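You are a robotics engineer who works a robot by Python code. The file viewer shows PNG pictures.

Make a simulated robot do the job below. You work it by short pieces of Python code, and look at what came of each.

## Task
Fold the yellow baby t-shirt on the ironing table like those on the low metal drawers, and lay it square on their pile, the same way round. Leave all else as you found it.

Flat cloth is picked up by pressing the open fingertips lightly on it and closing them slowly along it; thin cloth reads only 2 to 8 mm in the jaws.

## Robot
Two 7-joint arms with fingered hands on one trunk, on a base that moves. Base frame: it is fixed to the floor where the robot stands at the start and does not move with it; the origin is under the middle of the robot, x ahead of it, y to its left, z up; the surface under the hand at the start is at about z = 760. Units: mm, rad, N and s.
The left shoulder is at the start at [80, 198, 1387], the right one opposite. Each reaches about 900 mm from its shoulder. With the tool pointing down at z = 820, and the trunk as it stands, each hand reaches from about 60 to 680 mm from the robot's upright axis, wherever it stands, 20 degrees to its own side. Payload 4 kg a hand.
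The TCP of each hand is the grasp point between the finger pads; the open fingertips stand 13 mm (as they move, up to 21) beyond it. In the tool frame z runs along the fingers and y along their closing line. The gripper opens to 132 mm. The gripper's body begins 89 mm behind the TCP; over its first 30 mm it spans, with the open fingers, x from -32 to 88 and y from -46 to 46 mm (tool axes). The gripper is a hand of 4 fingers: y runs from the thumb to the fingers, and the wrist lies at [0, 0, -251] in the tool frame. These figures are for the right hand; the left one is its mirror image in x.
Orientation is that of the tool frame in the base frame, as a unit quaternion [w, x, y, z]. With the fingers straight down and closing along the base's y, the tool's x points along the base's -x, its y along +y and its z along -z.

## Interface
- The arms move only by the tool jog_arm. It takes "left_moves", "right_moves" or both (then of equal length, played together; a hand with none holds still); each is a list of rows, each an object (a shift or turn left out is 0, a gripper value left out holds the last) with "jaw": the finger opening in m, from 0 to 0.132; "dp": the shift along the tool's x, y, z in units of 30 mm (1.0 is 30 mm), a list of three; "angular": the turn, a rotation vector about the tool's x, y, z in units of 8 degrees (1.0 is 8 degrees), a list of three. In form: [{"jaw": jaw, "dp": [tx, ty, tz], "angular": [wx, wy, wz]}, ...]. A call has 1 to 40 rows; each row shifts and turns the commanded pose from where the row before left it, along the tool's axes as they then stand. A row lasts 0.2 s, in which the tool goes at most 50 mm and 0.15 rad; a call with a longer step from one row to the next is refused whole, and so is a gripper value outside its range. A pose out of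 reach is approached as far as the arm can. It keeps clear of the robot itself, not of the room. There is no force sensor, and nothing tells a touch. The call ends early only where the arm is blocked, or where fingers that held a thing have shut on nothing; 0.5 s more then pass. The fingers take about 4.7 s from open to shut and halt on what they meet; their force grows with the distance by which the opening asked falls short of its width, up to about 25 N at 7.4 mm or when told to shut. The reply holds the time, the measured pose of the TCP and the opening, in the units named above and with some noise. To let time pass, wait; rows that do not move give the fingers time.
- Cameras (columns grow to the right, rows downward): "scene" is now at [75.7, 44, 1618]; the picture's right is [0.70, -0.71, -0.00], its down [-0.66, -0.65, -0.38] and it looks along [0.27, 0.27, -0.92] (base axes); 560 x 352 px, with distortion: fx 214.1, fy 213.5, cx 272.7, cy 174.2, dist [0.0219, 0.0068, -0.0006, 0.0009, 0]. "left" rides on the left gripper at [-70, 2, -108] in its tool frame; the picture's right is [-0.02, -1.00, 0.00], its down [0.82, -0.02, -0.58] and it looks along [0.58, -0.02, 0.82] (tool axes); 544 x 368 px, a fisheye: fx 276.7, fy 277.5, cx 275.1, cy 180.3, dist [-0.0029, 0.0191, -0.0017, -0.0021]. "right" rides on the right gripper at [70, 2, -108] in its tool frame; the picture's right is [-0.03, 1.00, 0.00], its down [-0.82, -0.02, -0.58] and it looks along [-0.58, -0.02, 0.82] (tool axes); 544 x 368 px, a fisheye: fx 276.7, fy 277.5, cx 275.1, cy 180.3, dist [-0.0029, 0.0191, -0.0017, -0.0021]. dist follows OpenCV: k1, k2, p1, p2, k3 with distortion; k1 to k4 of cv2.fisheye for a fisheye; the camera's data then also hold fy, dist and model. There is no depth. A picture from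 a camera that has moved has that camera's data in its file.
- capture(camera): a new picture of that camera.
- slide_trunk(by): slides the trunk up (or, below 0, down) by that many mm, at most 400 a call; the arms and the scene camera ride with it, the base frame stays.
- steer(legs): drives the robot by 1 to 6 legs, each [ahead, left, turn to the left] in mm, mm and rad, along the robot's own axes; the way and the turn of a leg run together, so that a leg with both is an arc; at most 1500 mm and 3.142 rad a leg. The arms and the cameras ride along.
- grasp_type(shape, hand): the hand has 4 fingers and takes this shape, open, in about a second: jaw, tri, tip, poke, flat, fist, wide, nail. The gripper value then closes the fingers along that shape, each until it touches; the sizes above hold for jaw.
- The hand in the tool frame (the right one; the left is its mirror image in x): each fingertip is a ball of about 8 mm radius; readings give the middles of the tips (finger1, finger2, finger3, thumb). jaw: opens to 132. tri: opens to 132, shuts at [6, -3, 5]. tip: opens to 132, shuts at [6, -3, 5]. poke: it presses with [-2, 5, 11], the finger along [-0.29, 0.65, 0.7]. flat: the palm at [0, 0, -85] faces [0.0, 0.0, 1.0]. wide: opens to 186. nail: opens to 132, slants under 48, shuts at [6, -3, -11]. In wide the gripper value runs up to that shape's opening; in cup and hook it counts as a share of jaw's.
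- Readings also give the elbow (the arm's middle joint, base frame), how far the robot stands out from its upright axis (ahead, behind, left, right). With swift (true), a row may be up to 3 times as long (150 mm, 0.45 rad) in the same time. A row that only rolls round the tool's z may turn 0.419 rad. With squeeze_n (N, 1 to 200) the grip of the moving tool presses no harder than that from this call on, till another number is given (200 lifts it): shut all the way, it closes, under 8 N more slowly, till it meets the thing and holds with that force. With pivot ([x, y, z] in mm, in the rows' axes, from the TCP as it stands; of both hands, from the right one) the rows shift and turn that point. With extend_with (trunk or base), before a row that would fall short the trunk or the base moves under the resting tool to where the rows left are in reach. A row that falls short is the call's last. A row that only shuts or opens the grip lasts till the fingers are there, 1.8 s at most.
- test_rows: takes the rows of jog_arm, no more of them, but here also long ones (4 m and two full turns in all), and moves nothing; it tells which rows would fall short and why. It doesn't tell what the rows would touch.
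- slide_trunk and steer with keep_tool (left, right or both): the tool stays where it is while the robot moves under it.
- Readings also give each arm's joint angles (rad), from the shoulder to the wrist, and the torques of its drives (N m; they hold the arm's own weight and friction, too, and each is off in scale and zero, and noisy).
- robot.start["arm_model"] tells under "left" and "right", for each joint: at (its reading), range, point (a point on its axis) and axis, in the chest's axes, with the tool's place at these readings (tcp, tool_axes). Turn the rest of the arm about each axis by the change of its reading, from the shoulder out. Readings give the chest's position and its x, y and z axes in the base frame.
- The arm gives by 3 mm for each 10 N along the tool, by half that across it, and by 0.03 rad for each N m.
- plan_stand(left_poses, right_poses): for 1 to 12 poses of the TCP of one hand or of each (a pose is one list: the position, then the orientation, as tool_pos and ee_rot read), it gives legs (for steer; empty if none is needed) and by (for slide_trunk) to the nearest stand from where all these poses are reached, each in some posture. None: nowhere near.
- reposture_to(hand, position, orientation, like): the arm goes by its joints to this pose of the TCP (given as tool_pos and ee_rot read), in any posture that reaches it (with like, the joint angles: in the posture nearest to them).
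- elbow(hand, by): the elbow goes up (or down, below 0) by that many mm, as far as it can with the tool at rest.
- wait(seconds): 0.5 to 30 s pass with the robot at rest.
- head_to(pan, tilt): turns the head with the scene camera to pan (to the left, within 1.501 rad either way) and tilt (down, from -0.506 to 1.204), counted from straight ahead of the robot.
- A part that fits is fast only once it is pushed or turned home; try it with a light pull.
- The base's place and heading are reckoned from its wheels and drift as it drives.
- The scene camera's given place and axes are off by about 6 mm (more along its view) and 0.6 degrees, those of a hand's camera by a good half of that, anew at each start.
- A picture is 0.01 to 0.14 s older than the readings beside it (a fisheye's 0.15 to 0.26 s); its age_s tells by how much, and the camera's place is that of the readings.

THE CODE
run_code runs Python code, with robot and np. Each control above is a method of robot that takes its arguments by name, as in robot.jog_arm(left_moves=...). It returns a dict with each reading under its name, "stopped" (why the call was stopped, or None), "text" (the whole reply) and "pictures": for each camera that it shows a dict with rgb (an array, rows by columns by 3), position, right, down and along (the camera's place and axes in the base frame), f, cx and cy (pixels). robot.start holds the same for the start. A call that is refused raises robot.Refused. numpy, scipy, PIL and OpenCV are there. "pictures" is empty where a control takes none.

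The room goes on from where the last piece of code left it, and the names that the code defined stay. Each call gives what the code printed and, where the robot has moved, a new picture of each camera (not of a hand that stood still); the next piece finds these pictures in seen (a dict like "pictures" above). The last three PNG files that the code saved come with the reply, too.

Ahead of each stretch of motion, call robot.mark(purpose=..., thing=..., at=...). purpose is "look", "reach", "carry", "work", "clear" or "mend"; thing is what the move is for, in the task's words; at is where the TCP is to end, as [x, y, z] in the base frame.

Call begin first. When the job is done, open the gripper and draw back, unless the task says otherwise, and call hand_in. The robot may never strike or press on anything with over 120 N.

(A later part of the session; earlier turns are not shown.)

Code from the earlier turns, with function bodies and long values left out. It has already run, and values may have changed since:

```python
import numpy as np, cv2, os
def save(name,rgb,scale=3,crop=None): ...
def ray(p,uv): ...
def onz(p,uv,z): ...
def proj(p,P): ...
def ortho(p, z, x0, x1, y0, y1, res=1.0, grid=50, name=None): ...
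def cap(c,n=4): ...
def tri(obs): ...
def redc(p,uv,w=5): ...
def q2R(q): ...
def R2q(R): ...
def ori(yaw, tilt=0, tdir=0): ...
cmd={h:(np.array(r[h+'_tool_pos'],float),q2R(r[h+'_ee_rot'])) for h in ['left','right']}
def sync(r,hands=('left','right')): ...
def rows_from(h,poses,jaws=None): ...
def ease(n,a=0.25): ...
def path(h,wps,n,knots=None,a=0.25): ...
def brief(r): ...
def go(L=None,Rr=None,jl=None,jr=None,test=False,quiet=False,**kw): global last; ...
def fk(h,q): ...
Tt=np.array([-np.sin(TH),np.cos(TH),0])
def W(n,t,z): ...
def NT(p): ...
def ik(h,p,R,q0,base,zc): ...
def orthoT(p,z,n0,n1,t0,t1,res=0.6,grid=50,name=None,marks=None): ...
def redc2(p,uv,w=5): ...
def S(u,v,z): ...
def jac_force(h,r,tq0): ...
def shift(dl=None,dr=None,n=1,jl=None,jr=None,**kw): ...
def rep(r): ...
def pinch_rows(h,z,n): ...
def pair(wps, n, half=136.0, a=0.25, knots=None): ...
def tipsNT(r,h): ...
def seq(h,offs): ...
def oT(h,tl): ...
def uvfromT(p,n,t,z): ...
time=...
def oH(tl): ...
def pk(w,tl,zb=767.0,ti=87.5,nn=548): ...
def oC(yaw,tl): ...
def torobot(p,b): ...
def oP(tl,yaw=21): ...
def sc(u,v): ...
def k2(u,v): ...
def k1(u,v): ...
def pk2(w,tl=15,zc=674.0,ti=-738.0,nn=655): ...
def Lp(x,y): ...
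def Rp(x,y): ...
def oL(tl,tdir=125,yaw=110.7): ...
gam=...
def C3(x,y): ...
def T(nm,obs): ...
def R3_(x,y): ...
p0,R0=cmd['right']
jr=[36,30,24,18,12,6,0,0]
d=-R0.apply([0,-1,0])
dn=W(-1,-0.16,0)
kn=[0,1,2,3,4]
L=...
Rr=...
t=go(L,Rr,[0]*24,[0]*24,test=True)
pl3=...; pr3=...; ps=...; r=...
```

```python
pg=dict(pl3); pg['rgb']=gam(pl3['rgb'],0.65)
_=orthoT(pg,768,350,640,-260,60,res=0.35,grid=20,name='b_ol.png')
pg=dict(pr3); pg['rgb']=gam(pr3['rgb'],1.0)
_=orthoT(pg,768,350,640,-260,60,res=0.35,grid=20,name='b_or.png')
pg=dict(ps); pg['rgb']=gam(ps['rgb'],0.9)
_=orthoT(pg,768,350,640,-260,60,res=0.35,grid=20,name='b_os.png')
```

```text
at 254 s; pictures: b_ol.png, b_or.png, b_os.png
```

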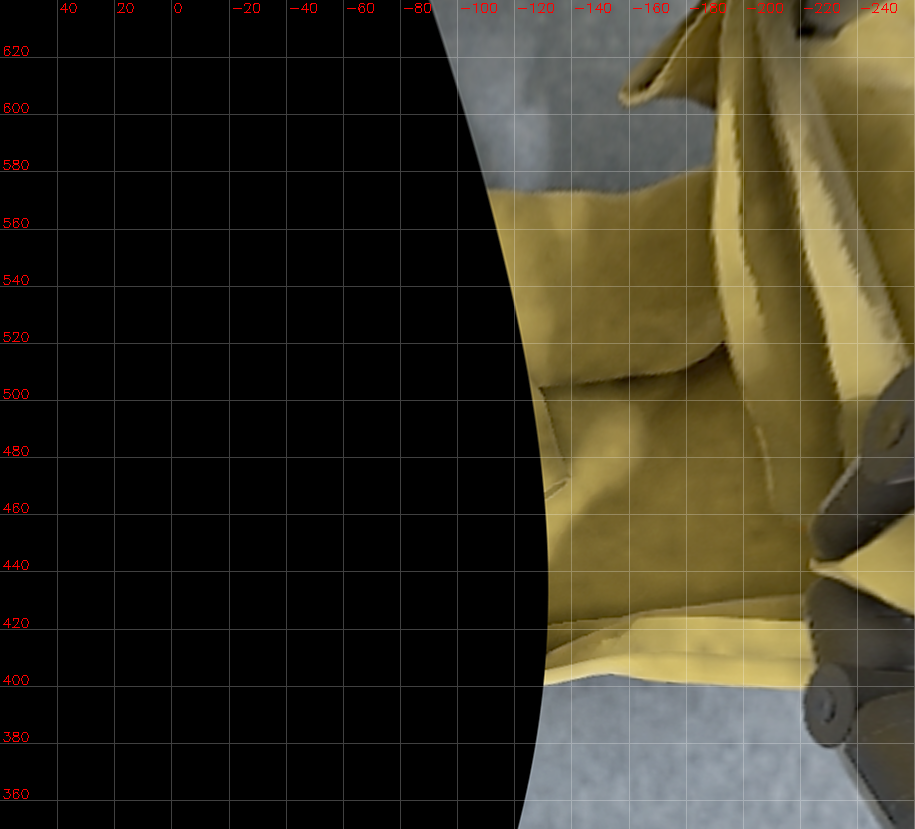

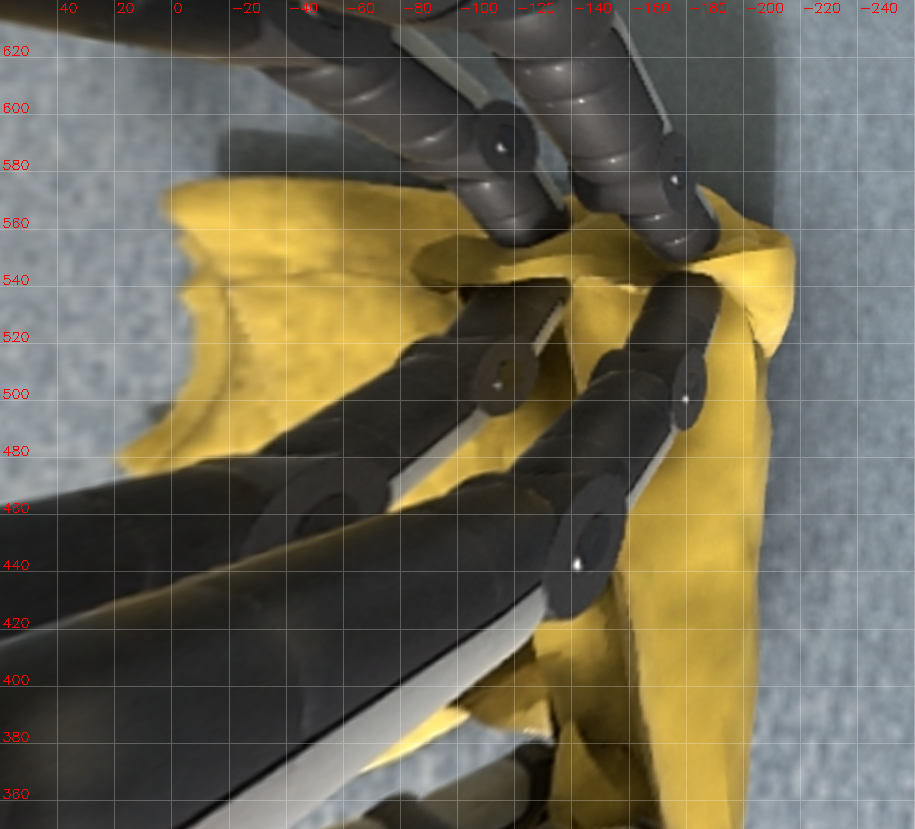

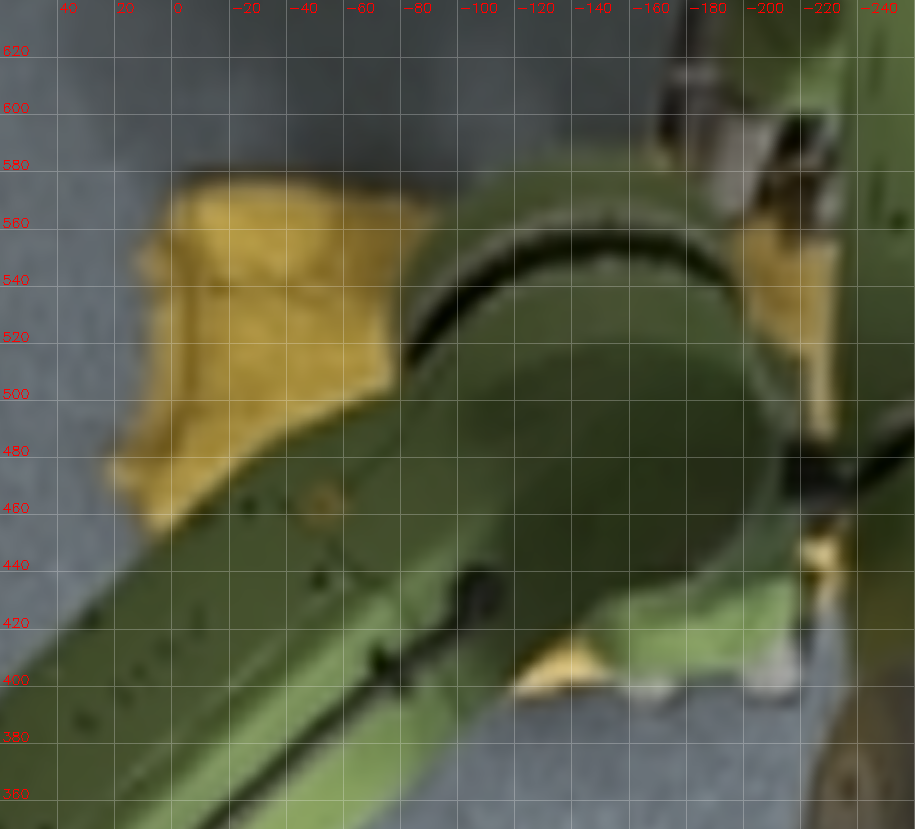

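```python
robot.mark(purpose="mend",thing="yellow baby t-shirt",at=[float(x) for x in W(505,-30,776)])
p0,R0=cmd['left']
L0=[(p0+W(0,-a,-b),R0) for a,b in [(3,3),(6,6),(8,8),(9,8),(9,4)]]
cmd0=dict(cmd); cmd['left']=L0[-1]
L1=path('left',[(W(418,-178,875),oL(25,138)),(W(450,-100,890),oL(18,125)),(W(500,-15,850),oL(8,112))],18,a=0.25)
cmd.update(cmd0)
jl=[14,21,28,35,42]+list(np.linspace(45,70,18))
t=go(L0+L1,None,jl,None,test=True)
if 'every row is in reach' in t['text']:
    r=go(L0+L1,None,jl,None)
    time.sleep(0.4)
    pl3=cap('left',6); pr3=cap('right',6); ps=cap('scene',8)
    save('b_left.png',gam(pl3['rgb']),2)
    save('b_right.png',gam(pr3['rgb']),2)
    save('b_scene.png',gam(ps['rgb']),6,(200,100,380,220))
```

```text
left_moves 23 max step 19.2 max turn 0.029
every row is in reach
left fingertips at the last pose, as now bent (base frame): [[461.0, 179.0, 846.0], [472.0, 145.0, 849.0], [487.0, 151.0, 849.0], [475.0, 184.0, 844.0]]
t 259.0 stopped None base [17.7, 18.6, 0.357] chest [22.4, 19.8, 1383.4]
left [473.1, 165.3, 849.6] err [ 0.1  2.6 -0.4] rot err [0.002 0.002 0.002] w 69.9 q [-0.44, 0.227, 0.119, 1.428, 0.848, -2.114, -1.951] tq [-1.01, 11.11, 9.24, 7.12, 0.16, -0.03, -0.19]
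right [585.0, 20.5, 836.7] err [-0.6  0.2  0.7] rot err [ 0.002 -0.004 -0.   ] w 0.0 q [-0.003, 0.075, 0.546, 1.03, 2.47, 2.018, -0.672] tq [-0.8, 11.56, 13.82, 4.09, 0.0, 0.19, 0.12]
at 259 s; pictures: scene, left, b_left.png, b_right.png, b_scene.png
```

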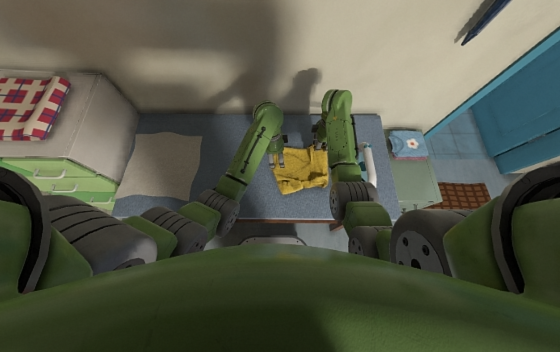

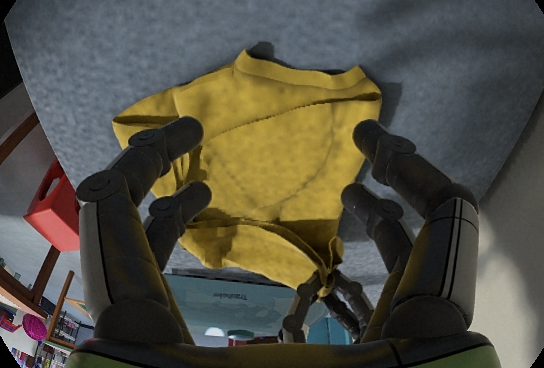

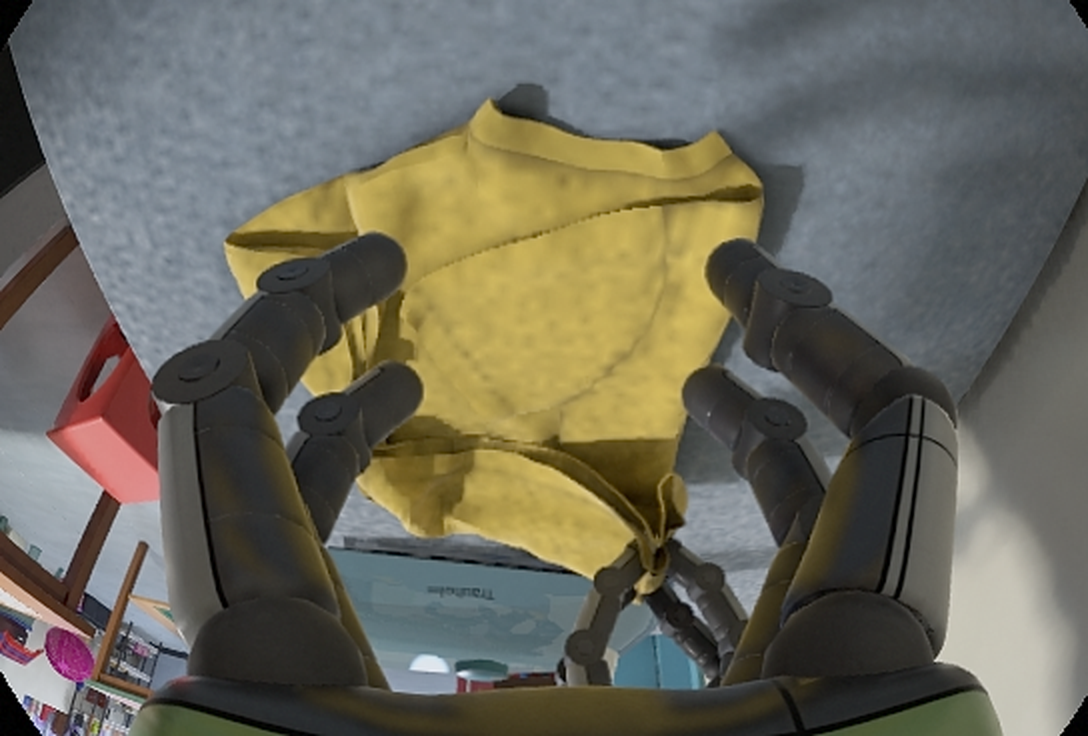

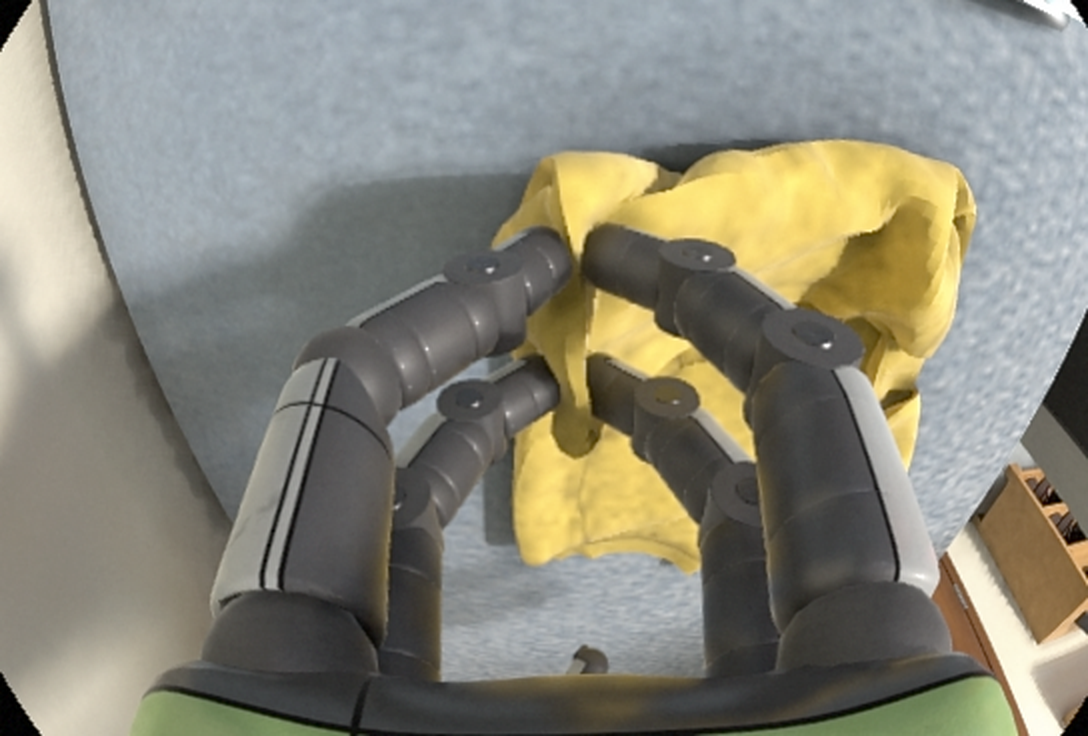

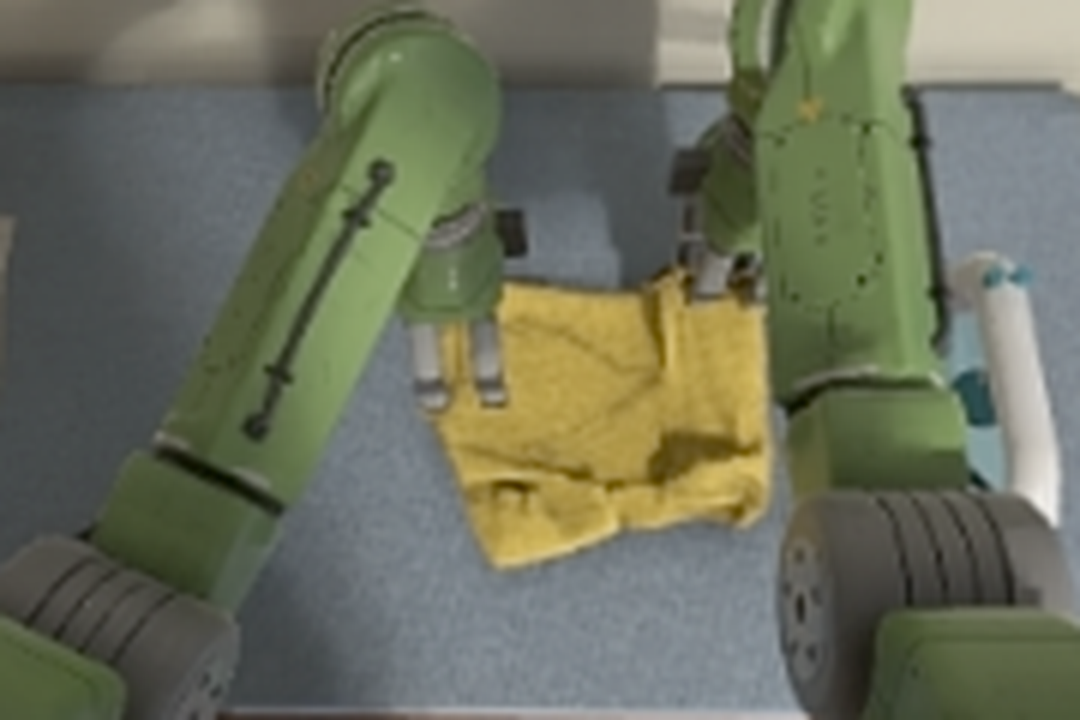

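```python
robot.mark(purpose="mend",thing="yellow baby t-shirt",at=[float(x) for x in W(505,135,775)])
L=path('left',[(W(503,-28,810),oL(3,112)),(W(505,-35,775.5),oL(0,112))],10)
t=go(L,None,[70]*10,None,test=True)
if 'every row is in reach' in t['text']:
    r=go(L,None,[70]*10,None)
    print(tipsNT(r,'left').round(1))
    kn=[0,1,2]
    L=path('left',[(W(505,50,775),None),(W(505,135,775),None)],22,kn)
    Rr=path('right',[(W(560,-150,828),ori(110.7,4,-69.3)),(W(565,-92,805),ori(110.7,10,-69.3))],22,kn)
    t=go(L,Rr,[70]*22,[0]*22,test=True)
    if 'every row is in reach' in t['text']:
        r=go(L[:6],Rr[:6],[70]*6,[0]*6) if False else go(L,Rr,[70]*22,[0]*22)
    time.sleep(0.4)
    pl3=cap('left',6); pr3=cap('right',6); ps=cap('scene',8)
    save('b_left.png',gam(pl3['rgb']),2)
    save('b_right.png',gam(pr3['rgb']),2)
    save('b_scene.png',gam(ps['rgb']),6,(180,100,360,220))
```

```text
left_moves 10 max step 9.9 max turn 0.02
every row is in reach
left fingertips at the last pose, as now bent (base frame): [[439.0, 150.0, 770.0], [452.0, 116.0, 770.0], [531.0, 146.0, 769.0], [518.0, 180.0, 770.0]]
t 261.4 stopped None base [17.7, 18.6, 0.357] chest [21.3, 19.6, 1383.6]
left [485.1, 148.0, 777.4] err [0.3 2.2 1.9] rot err [ 0.002 -0.004  0.001] w 69.9 q [-0.541, 0.41, -0.026, 1.114, 0.56, -1.801, -2.032] tq [-0.81, 11.57, 7.79, 5.49, 0.28, 0.21, -0.27]
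right [584.3, 20.9, 838.0] err [-1.3  0.6  2. ] rot err [ 0.001 -0.006 -0.   ] w 0.0 q [-0.003, 0.075, 0.548, 1.031, 2.468, 2.021, -0.674] tq [-0.63, 12.27, 13.63, 3.4, 0.01, 0.12, 0.1]
[[463.  -14.5 772.6]
 [463.2 -50.4 772.1]
 [549.1 -51.3 772.2]
 [549.1 -14.8 772.3]]
left_moves 22 max step 9.9 max turn 0.0
right_moves 22 max step 7.8 max turn 0.012
every row is in reach
left fingertips at the last pose, as now bent (base frame): [[378.0, 308.0, 770.0], [390.0, 275.0, 770.0], [471.0, 305.0, 770.0], [458.0, 339.0, 770.0]]
right fingertips at the last pose, as now bent (base frame): [[556.0, 95.0, 796.0], [545.0, 128.0, 802.0], [560.0, 134.0, 802.0], [571.0, 100.0, 797.0]]
t 266.2 stopped None base [17.7, 18.6, 0.357] chest [22.1, 20.2, 1383.5]
left [424.5, 307.1, 776.3] err [-0.2  2.3  1.3] rot err [-0.002 -0.006 -0.   ] w 69.6 q [-0.173, 0.159, 0.052, 1.372, 0.62, -1.916, -2.347] tq [0.21, 8.35, 7.28, 5.68, -0.47, -0.59, -0.14]
right [560.4, 114.6, 806.0] err [-0.6  0.9  1. ] rot err [-0.005 -0.001 -0.   ] w 0.0 q [-0.12, 0.201, 0.396, 0.944, 2.728, 1.84, -0.473] tq [-0.04, 12.59, 13.65, 3.47, -0.23, 0.17, 0.01]
at 266 s; pictures: scene, right, left, b_left.png, b_right.png, b_scene.png
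```

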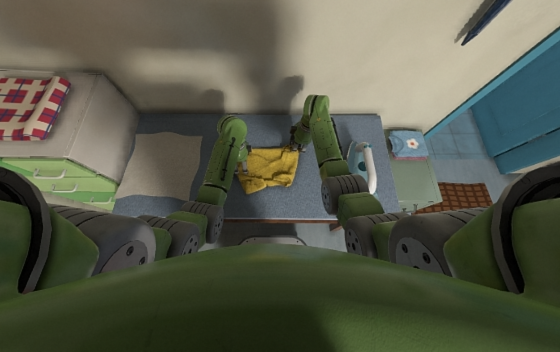

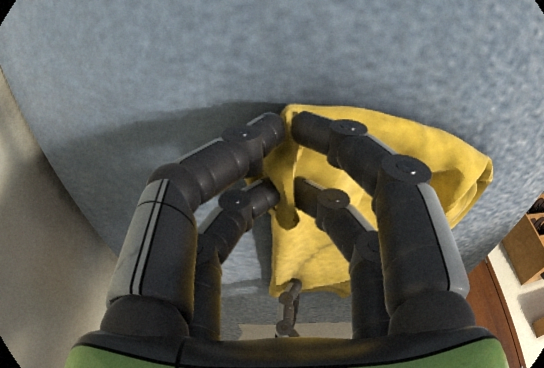

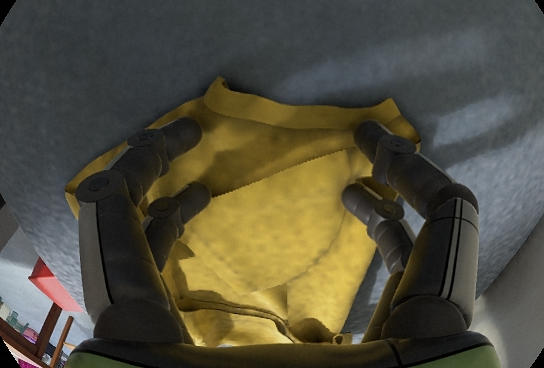

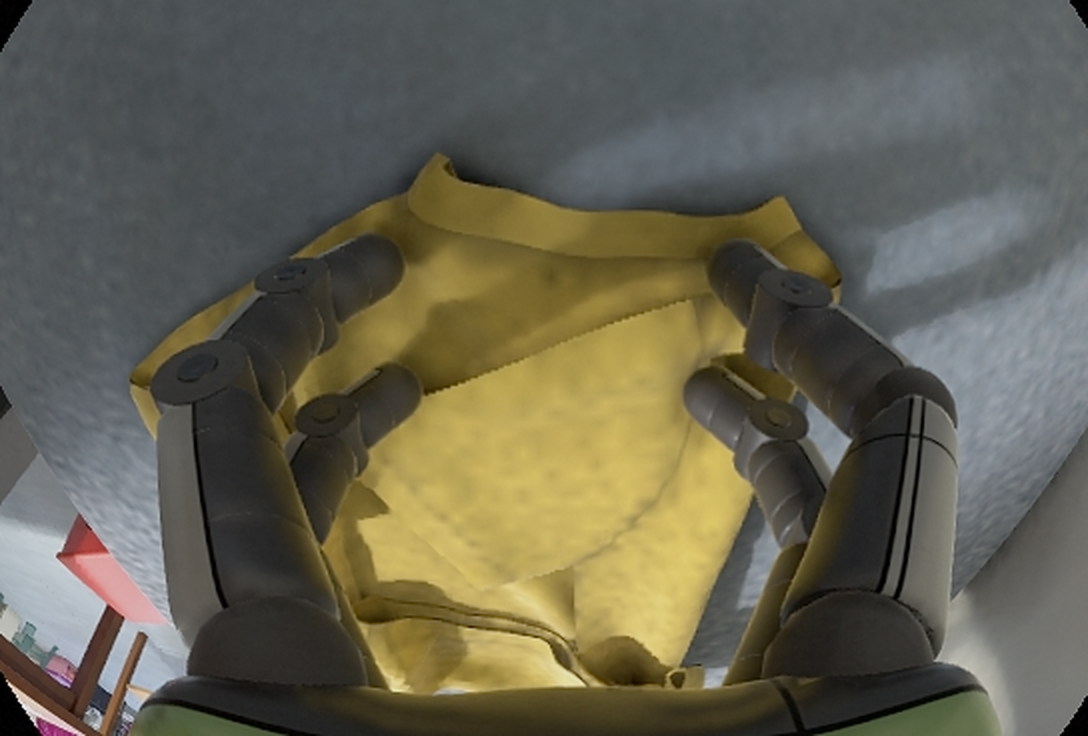

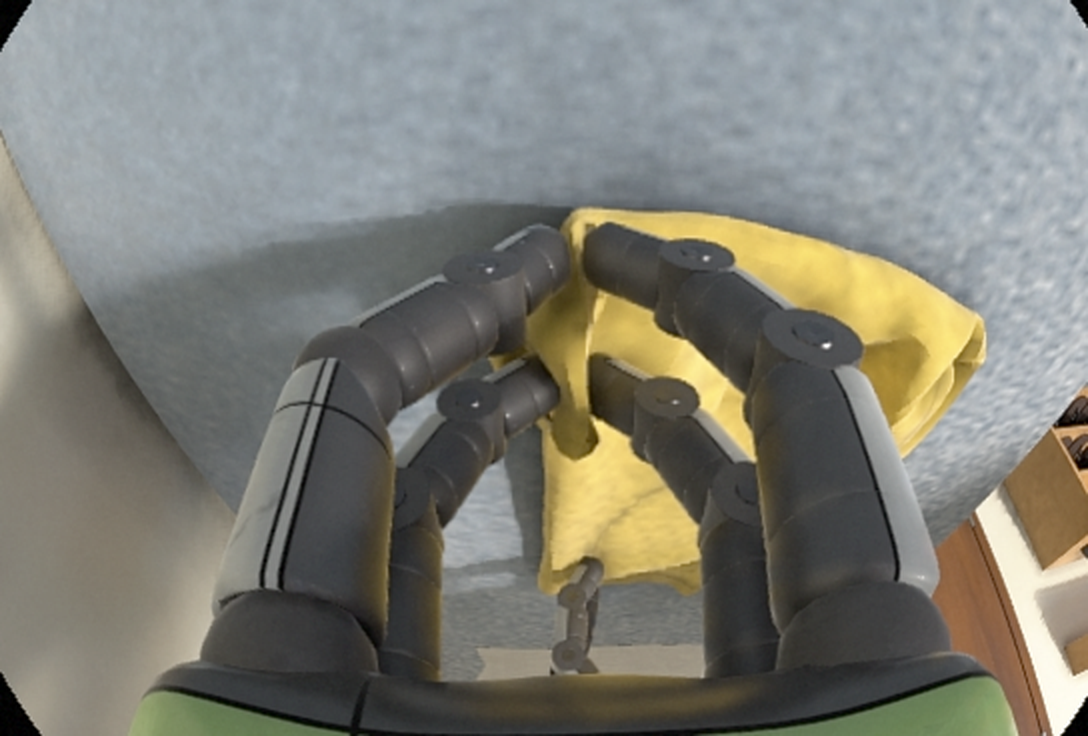

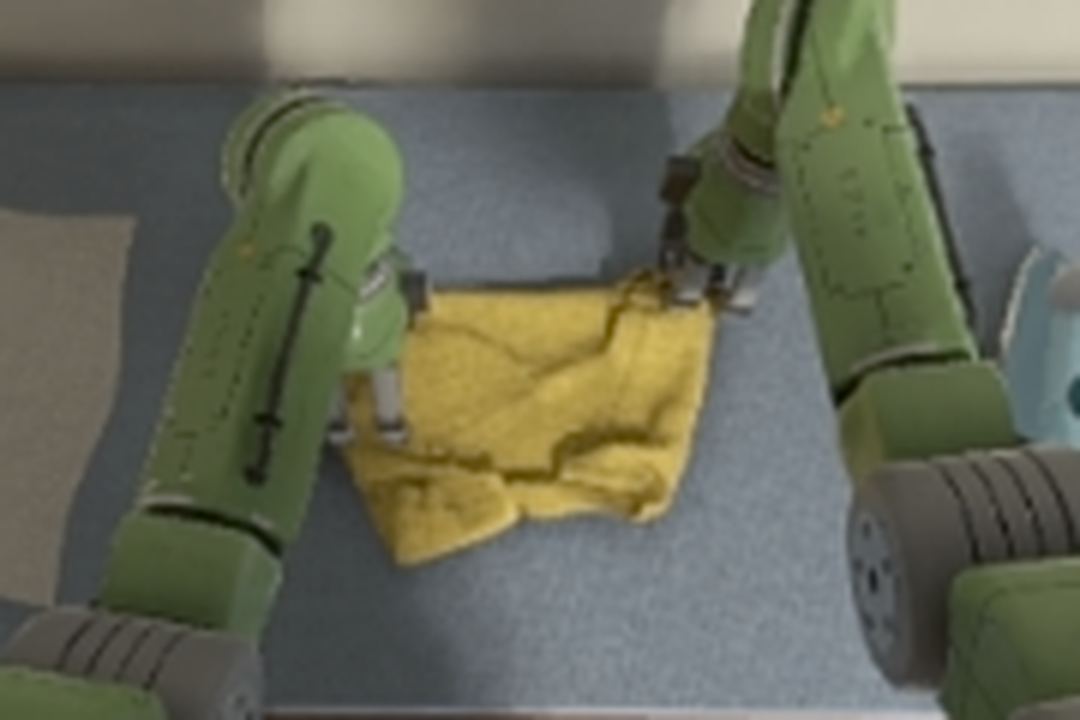

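```python
robot.mark(purpose="mend",thing="yellow baby t-shirt",at=[float(x) for x in W(480,-20,860)])
p0,R0=cmd['right']
R0_=[(p0+W(0,a,b),R0) for a,b in [(3,-1),(4,-2),(4,-2),(3,0),(0,5)]]
cmd0=dict(cmd); cmd['right']=R0_[-1]
R1=path('right',[(W(555,-95,850),ori(118,8,-69.3)),(W(478,-25,865),oH(0))],18,a=0.25)
cmd.update(cmd0)
jr=[12,20,27,34,40]+[42]*18
t=go(None,R0_+R1,None,jr,test=True)
if 'every row is in reach' in t['text']:
    r=go(None,R0_+R1,None,jr)
    time.sleep(0.4)
    pl3=cap('left',6); pr3=cap('right',6); ps=cap('scene',8)
    save('b_left.png',gam(pl3['rgb'],0.9)[::-1,::-1],4,(130,0,410,200))
    save('b_right.png',gam(pr3['rgb'],1),2)
    save('b_scene.png',gam(ps['rgb']),6,(180,100,360,220))
```

```text
right_moves 23 max step 17.3 max turn 0.109
every row is in reach
right fingertips at the last pose, as now bent (base frame): [[476.0, 141.0, 858.0], [441.0, 132.0, 858.0], [436.0, 147.0, 858.0], [471.0, 156.0, 859.0]]
t 271.8 stopped None base [17.8, 18.6, 0.357] chest [21.3, 20.0, 1383.5]
left [424.7, 307.5, 776.5] err [0.  2.7 1.5] rot err [-0.    -0.007  0.001] w 69.9 q [-0.171, 0.162, 0.051, 1.368, 0.618, -1.915, -2.347] tq [-0.06, 7.48, 7.23, 6.07, -0.18, -0.32, -0.21]
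right [455.2, 146.6, 865.5] err [-0.8  1.   0.5] rot err [-0.001 -0.004  0.006] w 43.7 q [-0.417, -0.178, 0.808, 1.105, 2.395, 2.147, -1.85] tq [-0.18, 8.83, 13.75, 3.98, 0.1, 0.23, 0.11]
at 272 s; pictures: scene, right, b_left.png, b_right.png, b_scene.png
```

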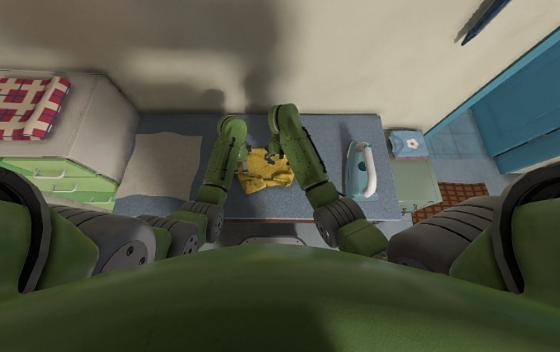

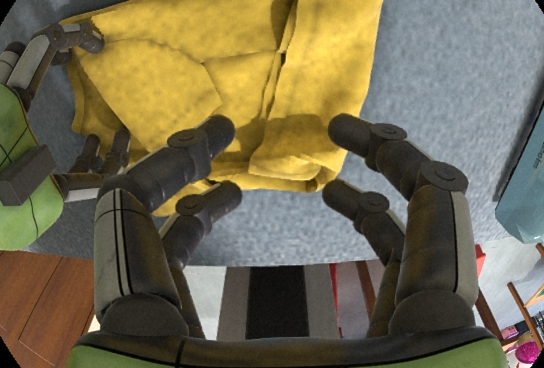

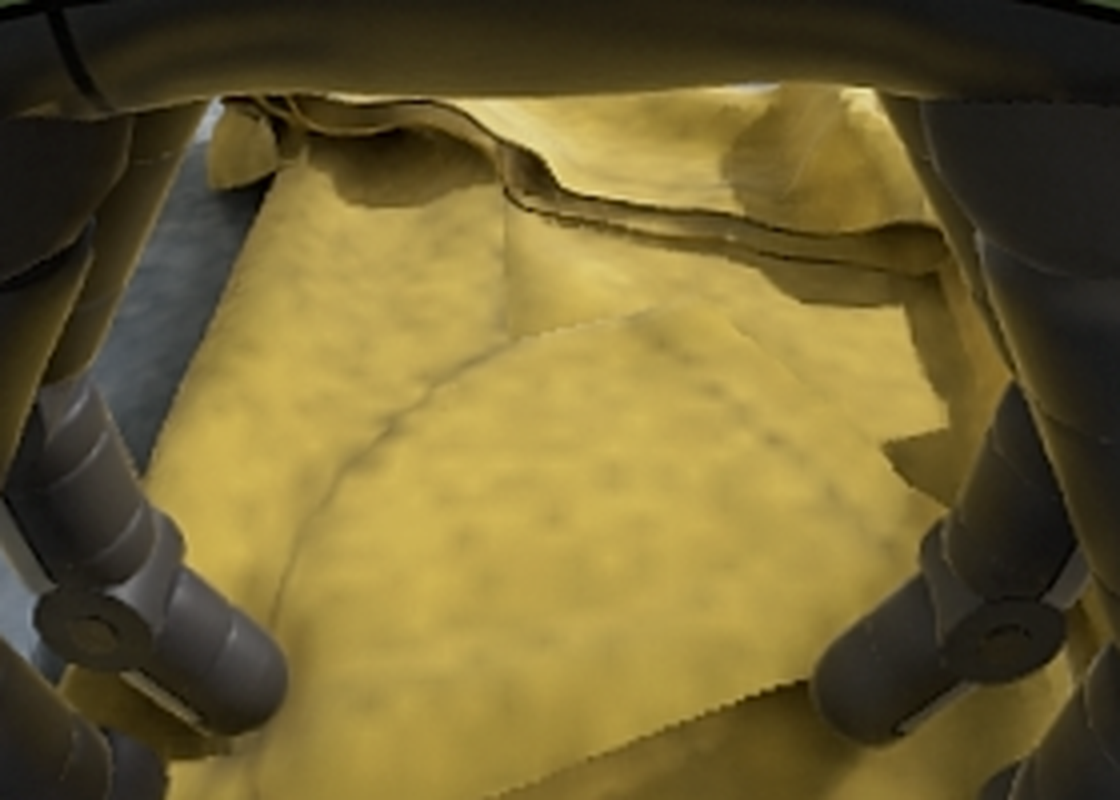

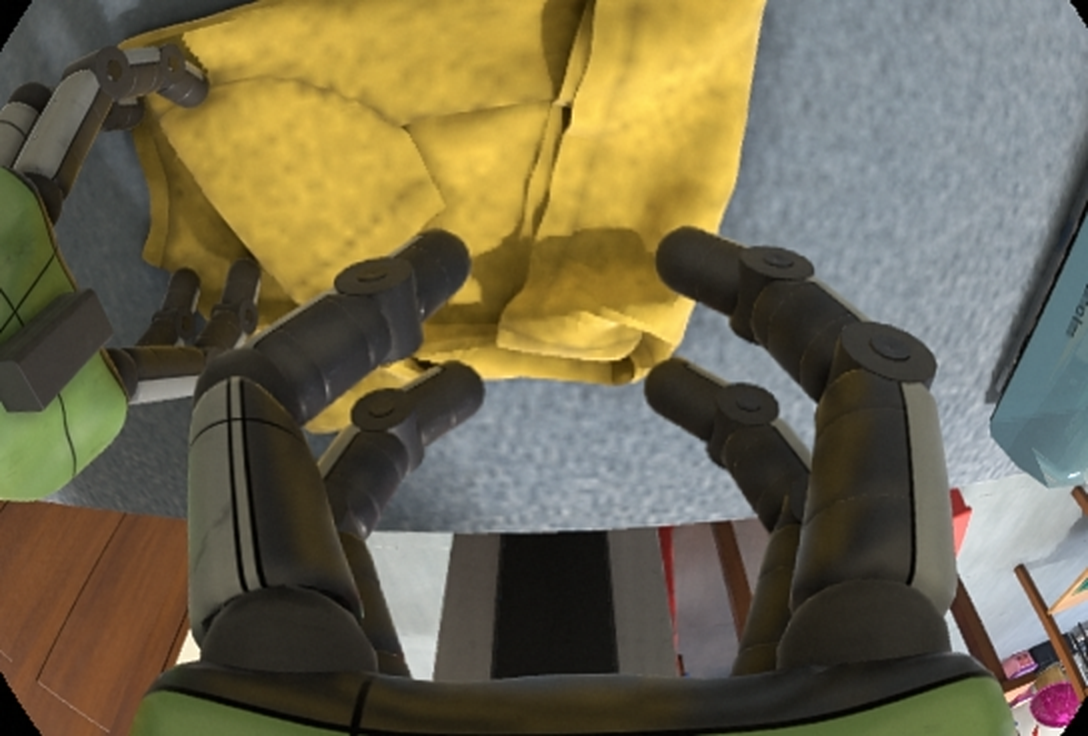

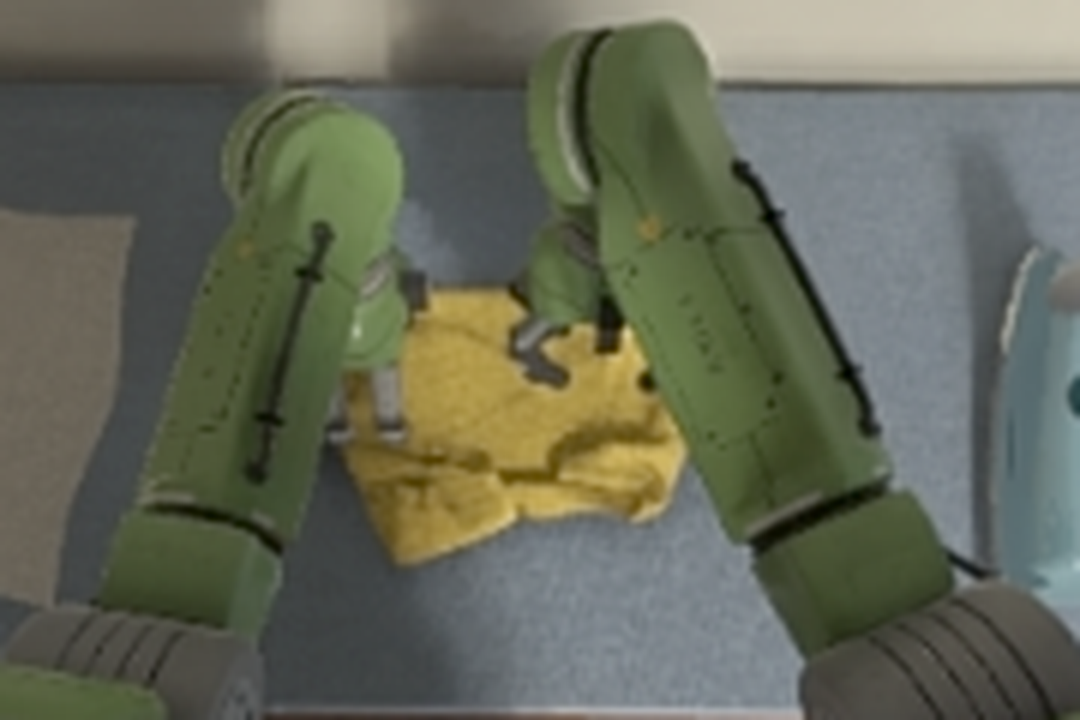

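```python
_=orthoT(pr3,772,350,600,-130,200,res=0.3,grid=20,name='b_or.png')
# left picture was flipped, crop (130,0,410,200) x4
def Lf(x,y): return (543-(130+x/4),367-(y/4))
def R2_(x,y): return (x/2,y/2)
T('hem at flap edge',[(pl3,Lf(503,150)),(pr3,R2_(566,106))])
T('hem near corner',[(pl3,Lf(943,235)),(pr3,R2_(498,340))])
T('sleeve corner',[(pl3,Lf(680,305)),(pr3,R2_(445,205))])
T('armpit',[(pl3,Lf(512,343)),(pr3,R2_(405,127))])
```

```text
hem at flap edge [520. -34.] 778 [2.0, 2.0]
hem near corner [427.  -0.] 779 [1.6, 1.6]
sleeve corner [482.  15.] 766 [1.4, 1.4]
armpit [515.  27.] 764 [1.3, 1.3]
at 272 s; pictures: b_or.png
```

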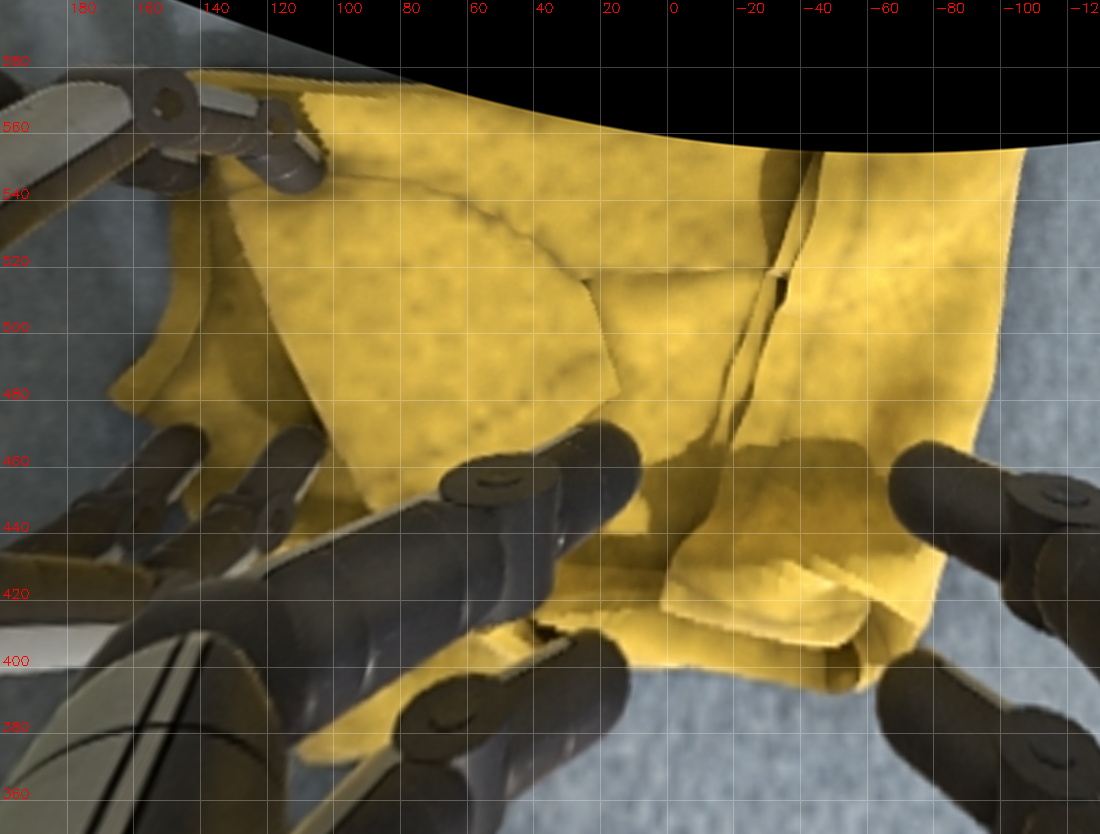

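```python
def epinch(edge_n,edge_t,yaw,tl,w,zlow,ahead):
    # closing along about t; the +t pair stands 'ahead' mm before the edge with its middle at zlow
    R=ori(yaw,tl,yaw-90); y=R.apply([0,1,0]); z=R.apply([0,0,1])
    if y@Tt<0: y=-y
    u=np.array([y[0],y[1],0]); u/=np.linalg.norm(u)
    tip=W(edge_n,edge_t,zlow)+u*ahead
    return tip-y*(w/2+8)-z*5,R,u,y
p,R,u,y=epinch(488,-25,186,6,30,772.5,14)
print(NT(p),p[2],y)
robot.mark(purpose="mend",thing="yellow baby t-shirt",at=[float(x) for x in p])
Rr=path('right',[(p+np.array([0,0,35]),R),(p,R)],10)
jr=list(np.linspace(42,30,7))+[30]*3
t=go(None,Rr,None,jr,test=True)
if 'every row is in reach' in t['text']:
    r=go(None,Rr,None,jr)
    print(tipsNT(r,'right').round(1))
    time.sleep(0.4)
    pl3=cap('left',6); pr3=cap('right',6)
    save('b_left.png',gam(pl3['rgb'],0.9)[::-1,::-1],4,(130,0,410,200))
    save('b_right.png',gam(pr3['rgb'],1),3,(100,0,460,300))
```

```text
[485.88077573 -33.07800246] 779.8767641319974 [-0.10395585  0.9890738  -0.10452846]
right_moves 10 max step 13.1 max turn 0.044
every row is in reach
right fingertips at the last pose, as now bent (base frame): [[486.0, 113.0, 778.0], [451.0, 110.0, 778.0], [445.0, 167.0, 772.0], [481.0, 171.0, 772.0]]
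t 274.4 stopped None base [17.7, 18.6, 0.357] chest [21.2, 20.1, 1383.5]
left [424.7, 307.6, 776.7] err [0.  2.8 1.7] rot err [ 0.   -0.01 -0.  ] w 69.9 q [-0.171, 0.161, 0.052, 1.372, 0.618, -1.915, -2.349] tq [-0.1, 8.04, 6.96, 5.68, -0.21, -0.28, -0.19]
right [465.5, 141.7, 780.6] err [-0.7  0.9  0.7] rot err [ 0.003 -0.     0.004] w 30.0 q [-0.438, 0.028, 0.532, 0.929, 2.461, 1.883, -1.48] tq [-0.68, 10.07, 13.53, 4.07, -0.01, 0.16, 0.01]
[[497.4 -58.4 778.2]
 [462.  -50.2 777.7]
 [473.5  -6.2 774. ]
 [509.  -14.2 772.5]]
at 274 s; pictures: scene, right, b_left.png, b_right.png
```

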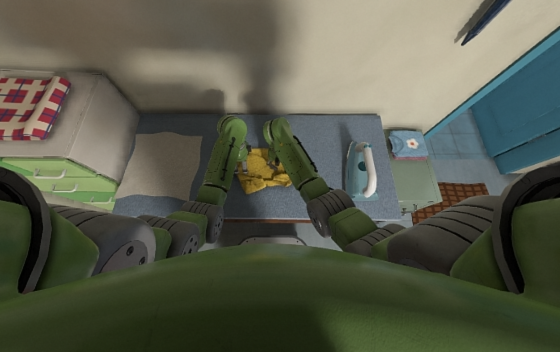

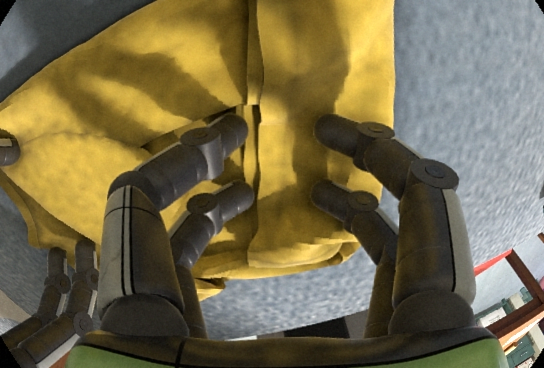

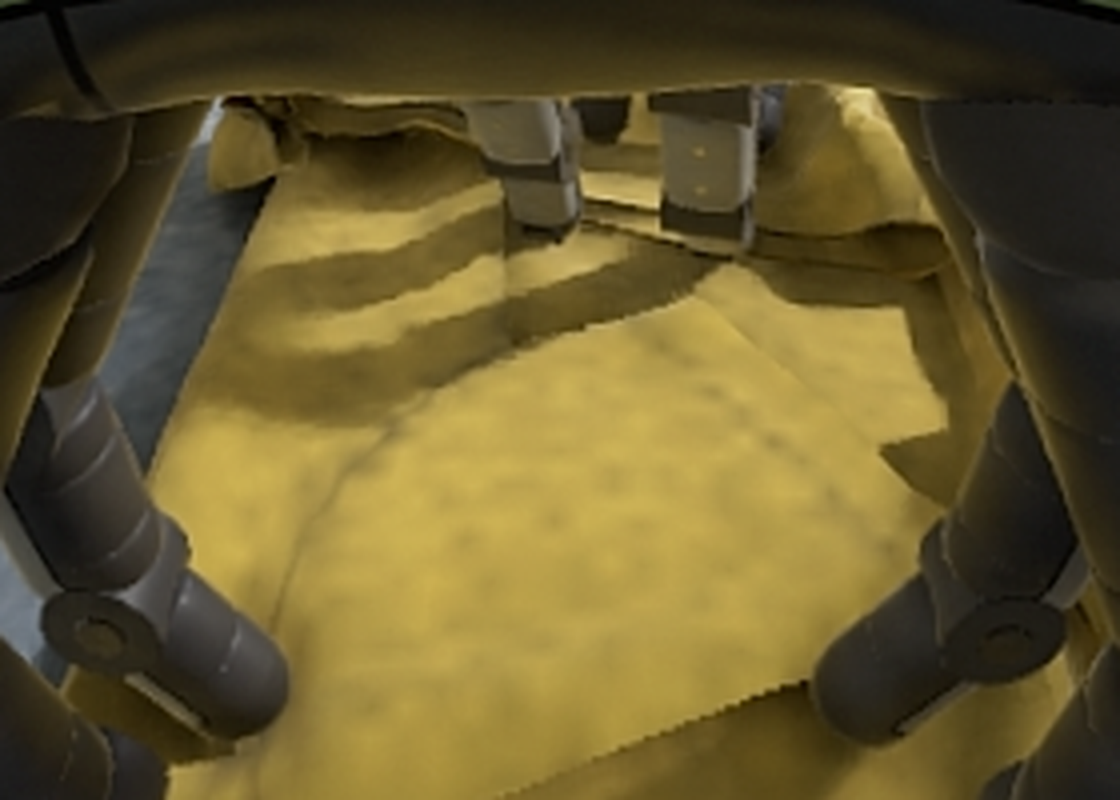

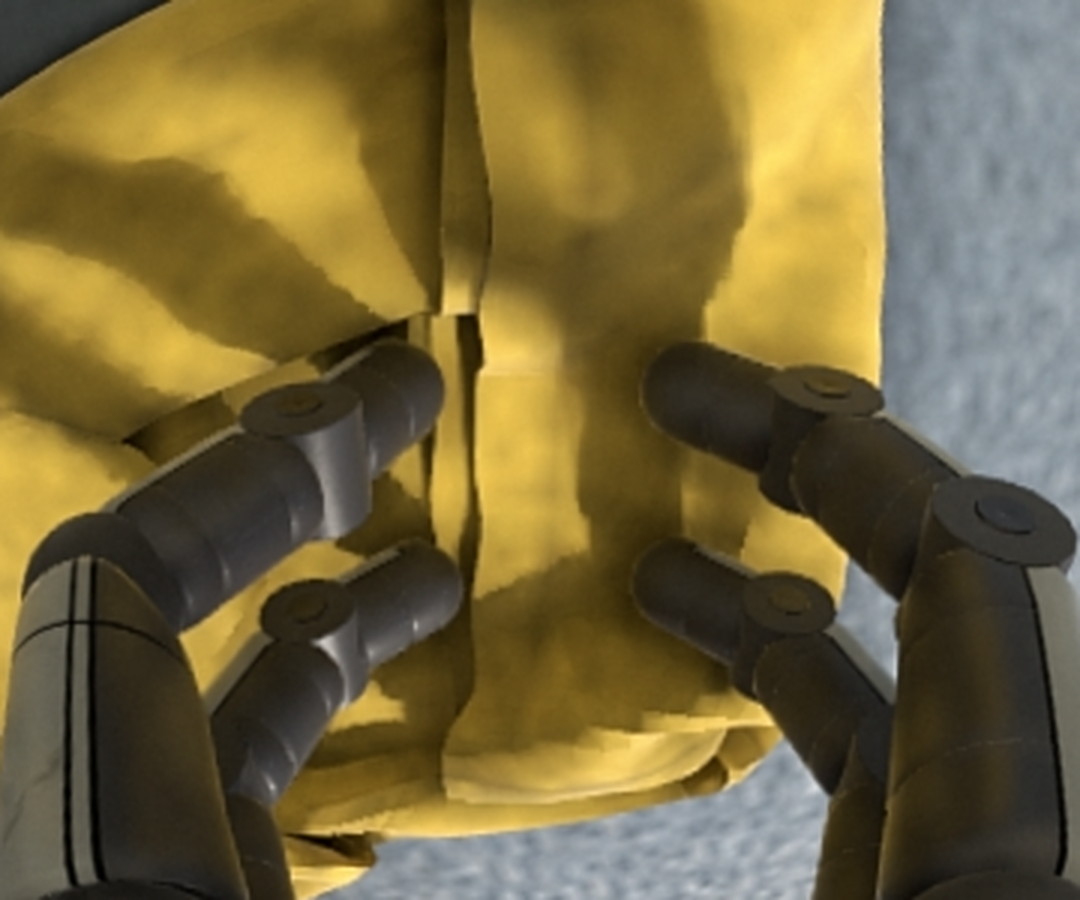

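```python
p0,R0=cmd['right']
jr=[30,24,18,12,6,0,0]
Rr=[(p0-u*a+np.array([0,0,dz]),R0) for a,dz in zip([0,2,4,6,8,10,10],[-2,-2,-2,-2,-1.5,-1,-1])]
r=go(None,Rr,None,jr)
time.sleep(0.4)
pr3=cap('right',4); save('b_right0.png',gam(pr3['rgb'],1),3,(100,0,460,300))
print(r['right_fingertips'])
Rr=path('right',[(cmd['right'][0]+W(0,-12,28),R0)],4)
r=go(None,Rr,None,[0]*4)
time.sleep(0.3)
pl3=cap('left',6); pr3=cap('right',6)
save('b_left.png',gam(pl3['rgb'],0.9)[::-1,::-1],4,(130,0,410,200))
save('b_right.png',gam(pr3['rgb'],1),2)
```

```text
t 277.0 stopped None base [17.7, 18.6, 0.357] chest [21.1, 20.0, 1383.5]
left [424.6, 307.5, 776.6] err [-0.1  2.7  1.6] rot err [-0.    -0.007 -0.   ] w 69.9 q [-0.171, 0.162, 0.051, 1.37, 0.618, -1.915, -2.347] tq [-0.08, 7.94, 6.99, 5.78, -0.26, -0.22, -0.23]
right [466.5, 130.4, 779.6] err [-0.8 -0.5  0.7] rot err [-0.005 -0.003  0.004] w 10.0 q [-0.422, 0.002, 0.545, 0.944, 2.449, 1.89, -1.501] tq [-0.37, 10.06, 12.94, 3.57, -0.12, 0.16, 0.08]
[[18.2, 5.9, 0.8], [-17.7, 6.1, 1.7], [-17.4, -6.8, 2.2], [18.9, -7.6, 3.7]]
t 279.2 stopped None base [17.7, 18.6, 0.357] chest [21.2, 20.0, 1383.5]
left [424.8, 307.6, 776.9] err [0.1 2.8 1.9] rot err [ 0.   -0.01 -0.  ] w 69.9 q [-0.171, 0.161, 0.052, 1.372, 0.618, -1.913, -2.349] tq [-0.23, 8.04, 6.82, 5.49, -0.18, -0.24, -0.21]
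right [471.4, 119.9, 807.4] err [-0.1  0.3  0.5] rot err [-0.005 -0.003  0.004] w 9.2 q [-0.396, -0.065, 0.635, 1.0, 2.389, 2.0, -1.59] tq [-0.85, 10.28, 13.03, 2.97, -0.12, 0.25, 0.07]
at 279 s; pictures: scene, right, b_right0.png, b_left.png, b_right.png
```

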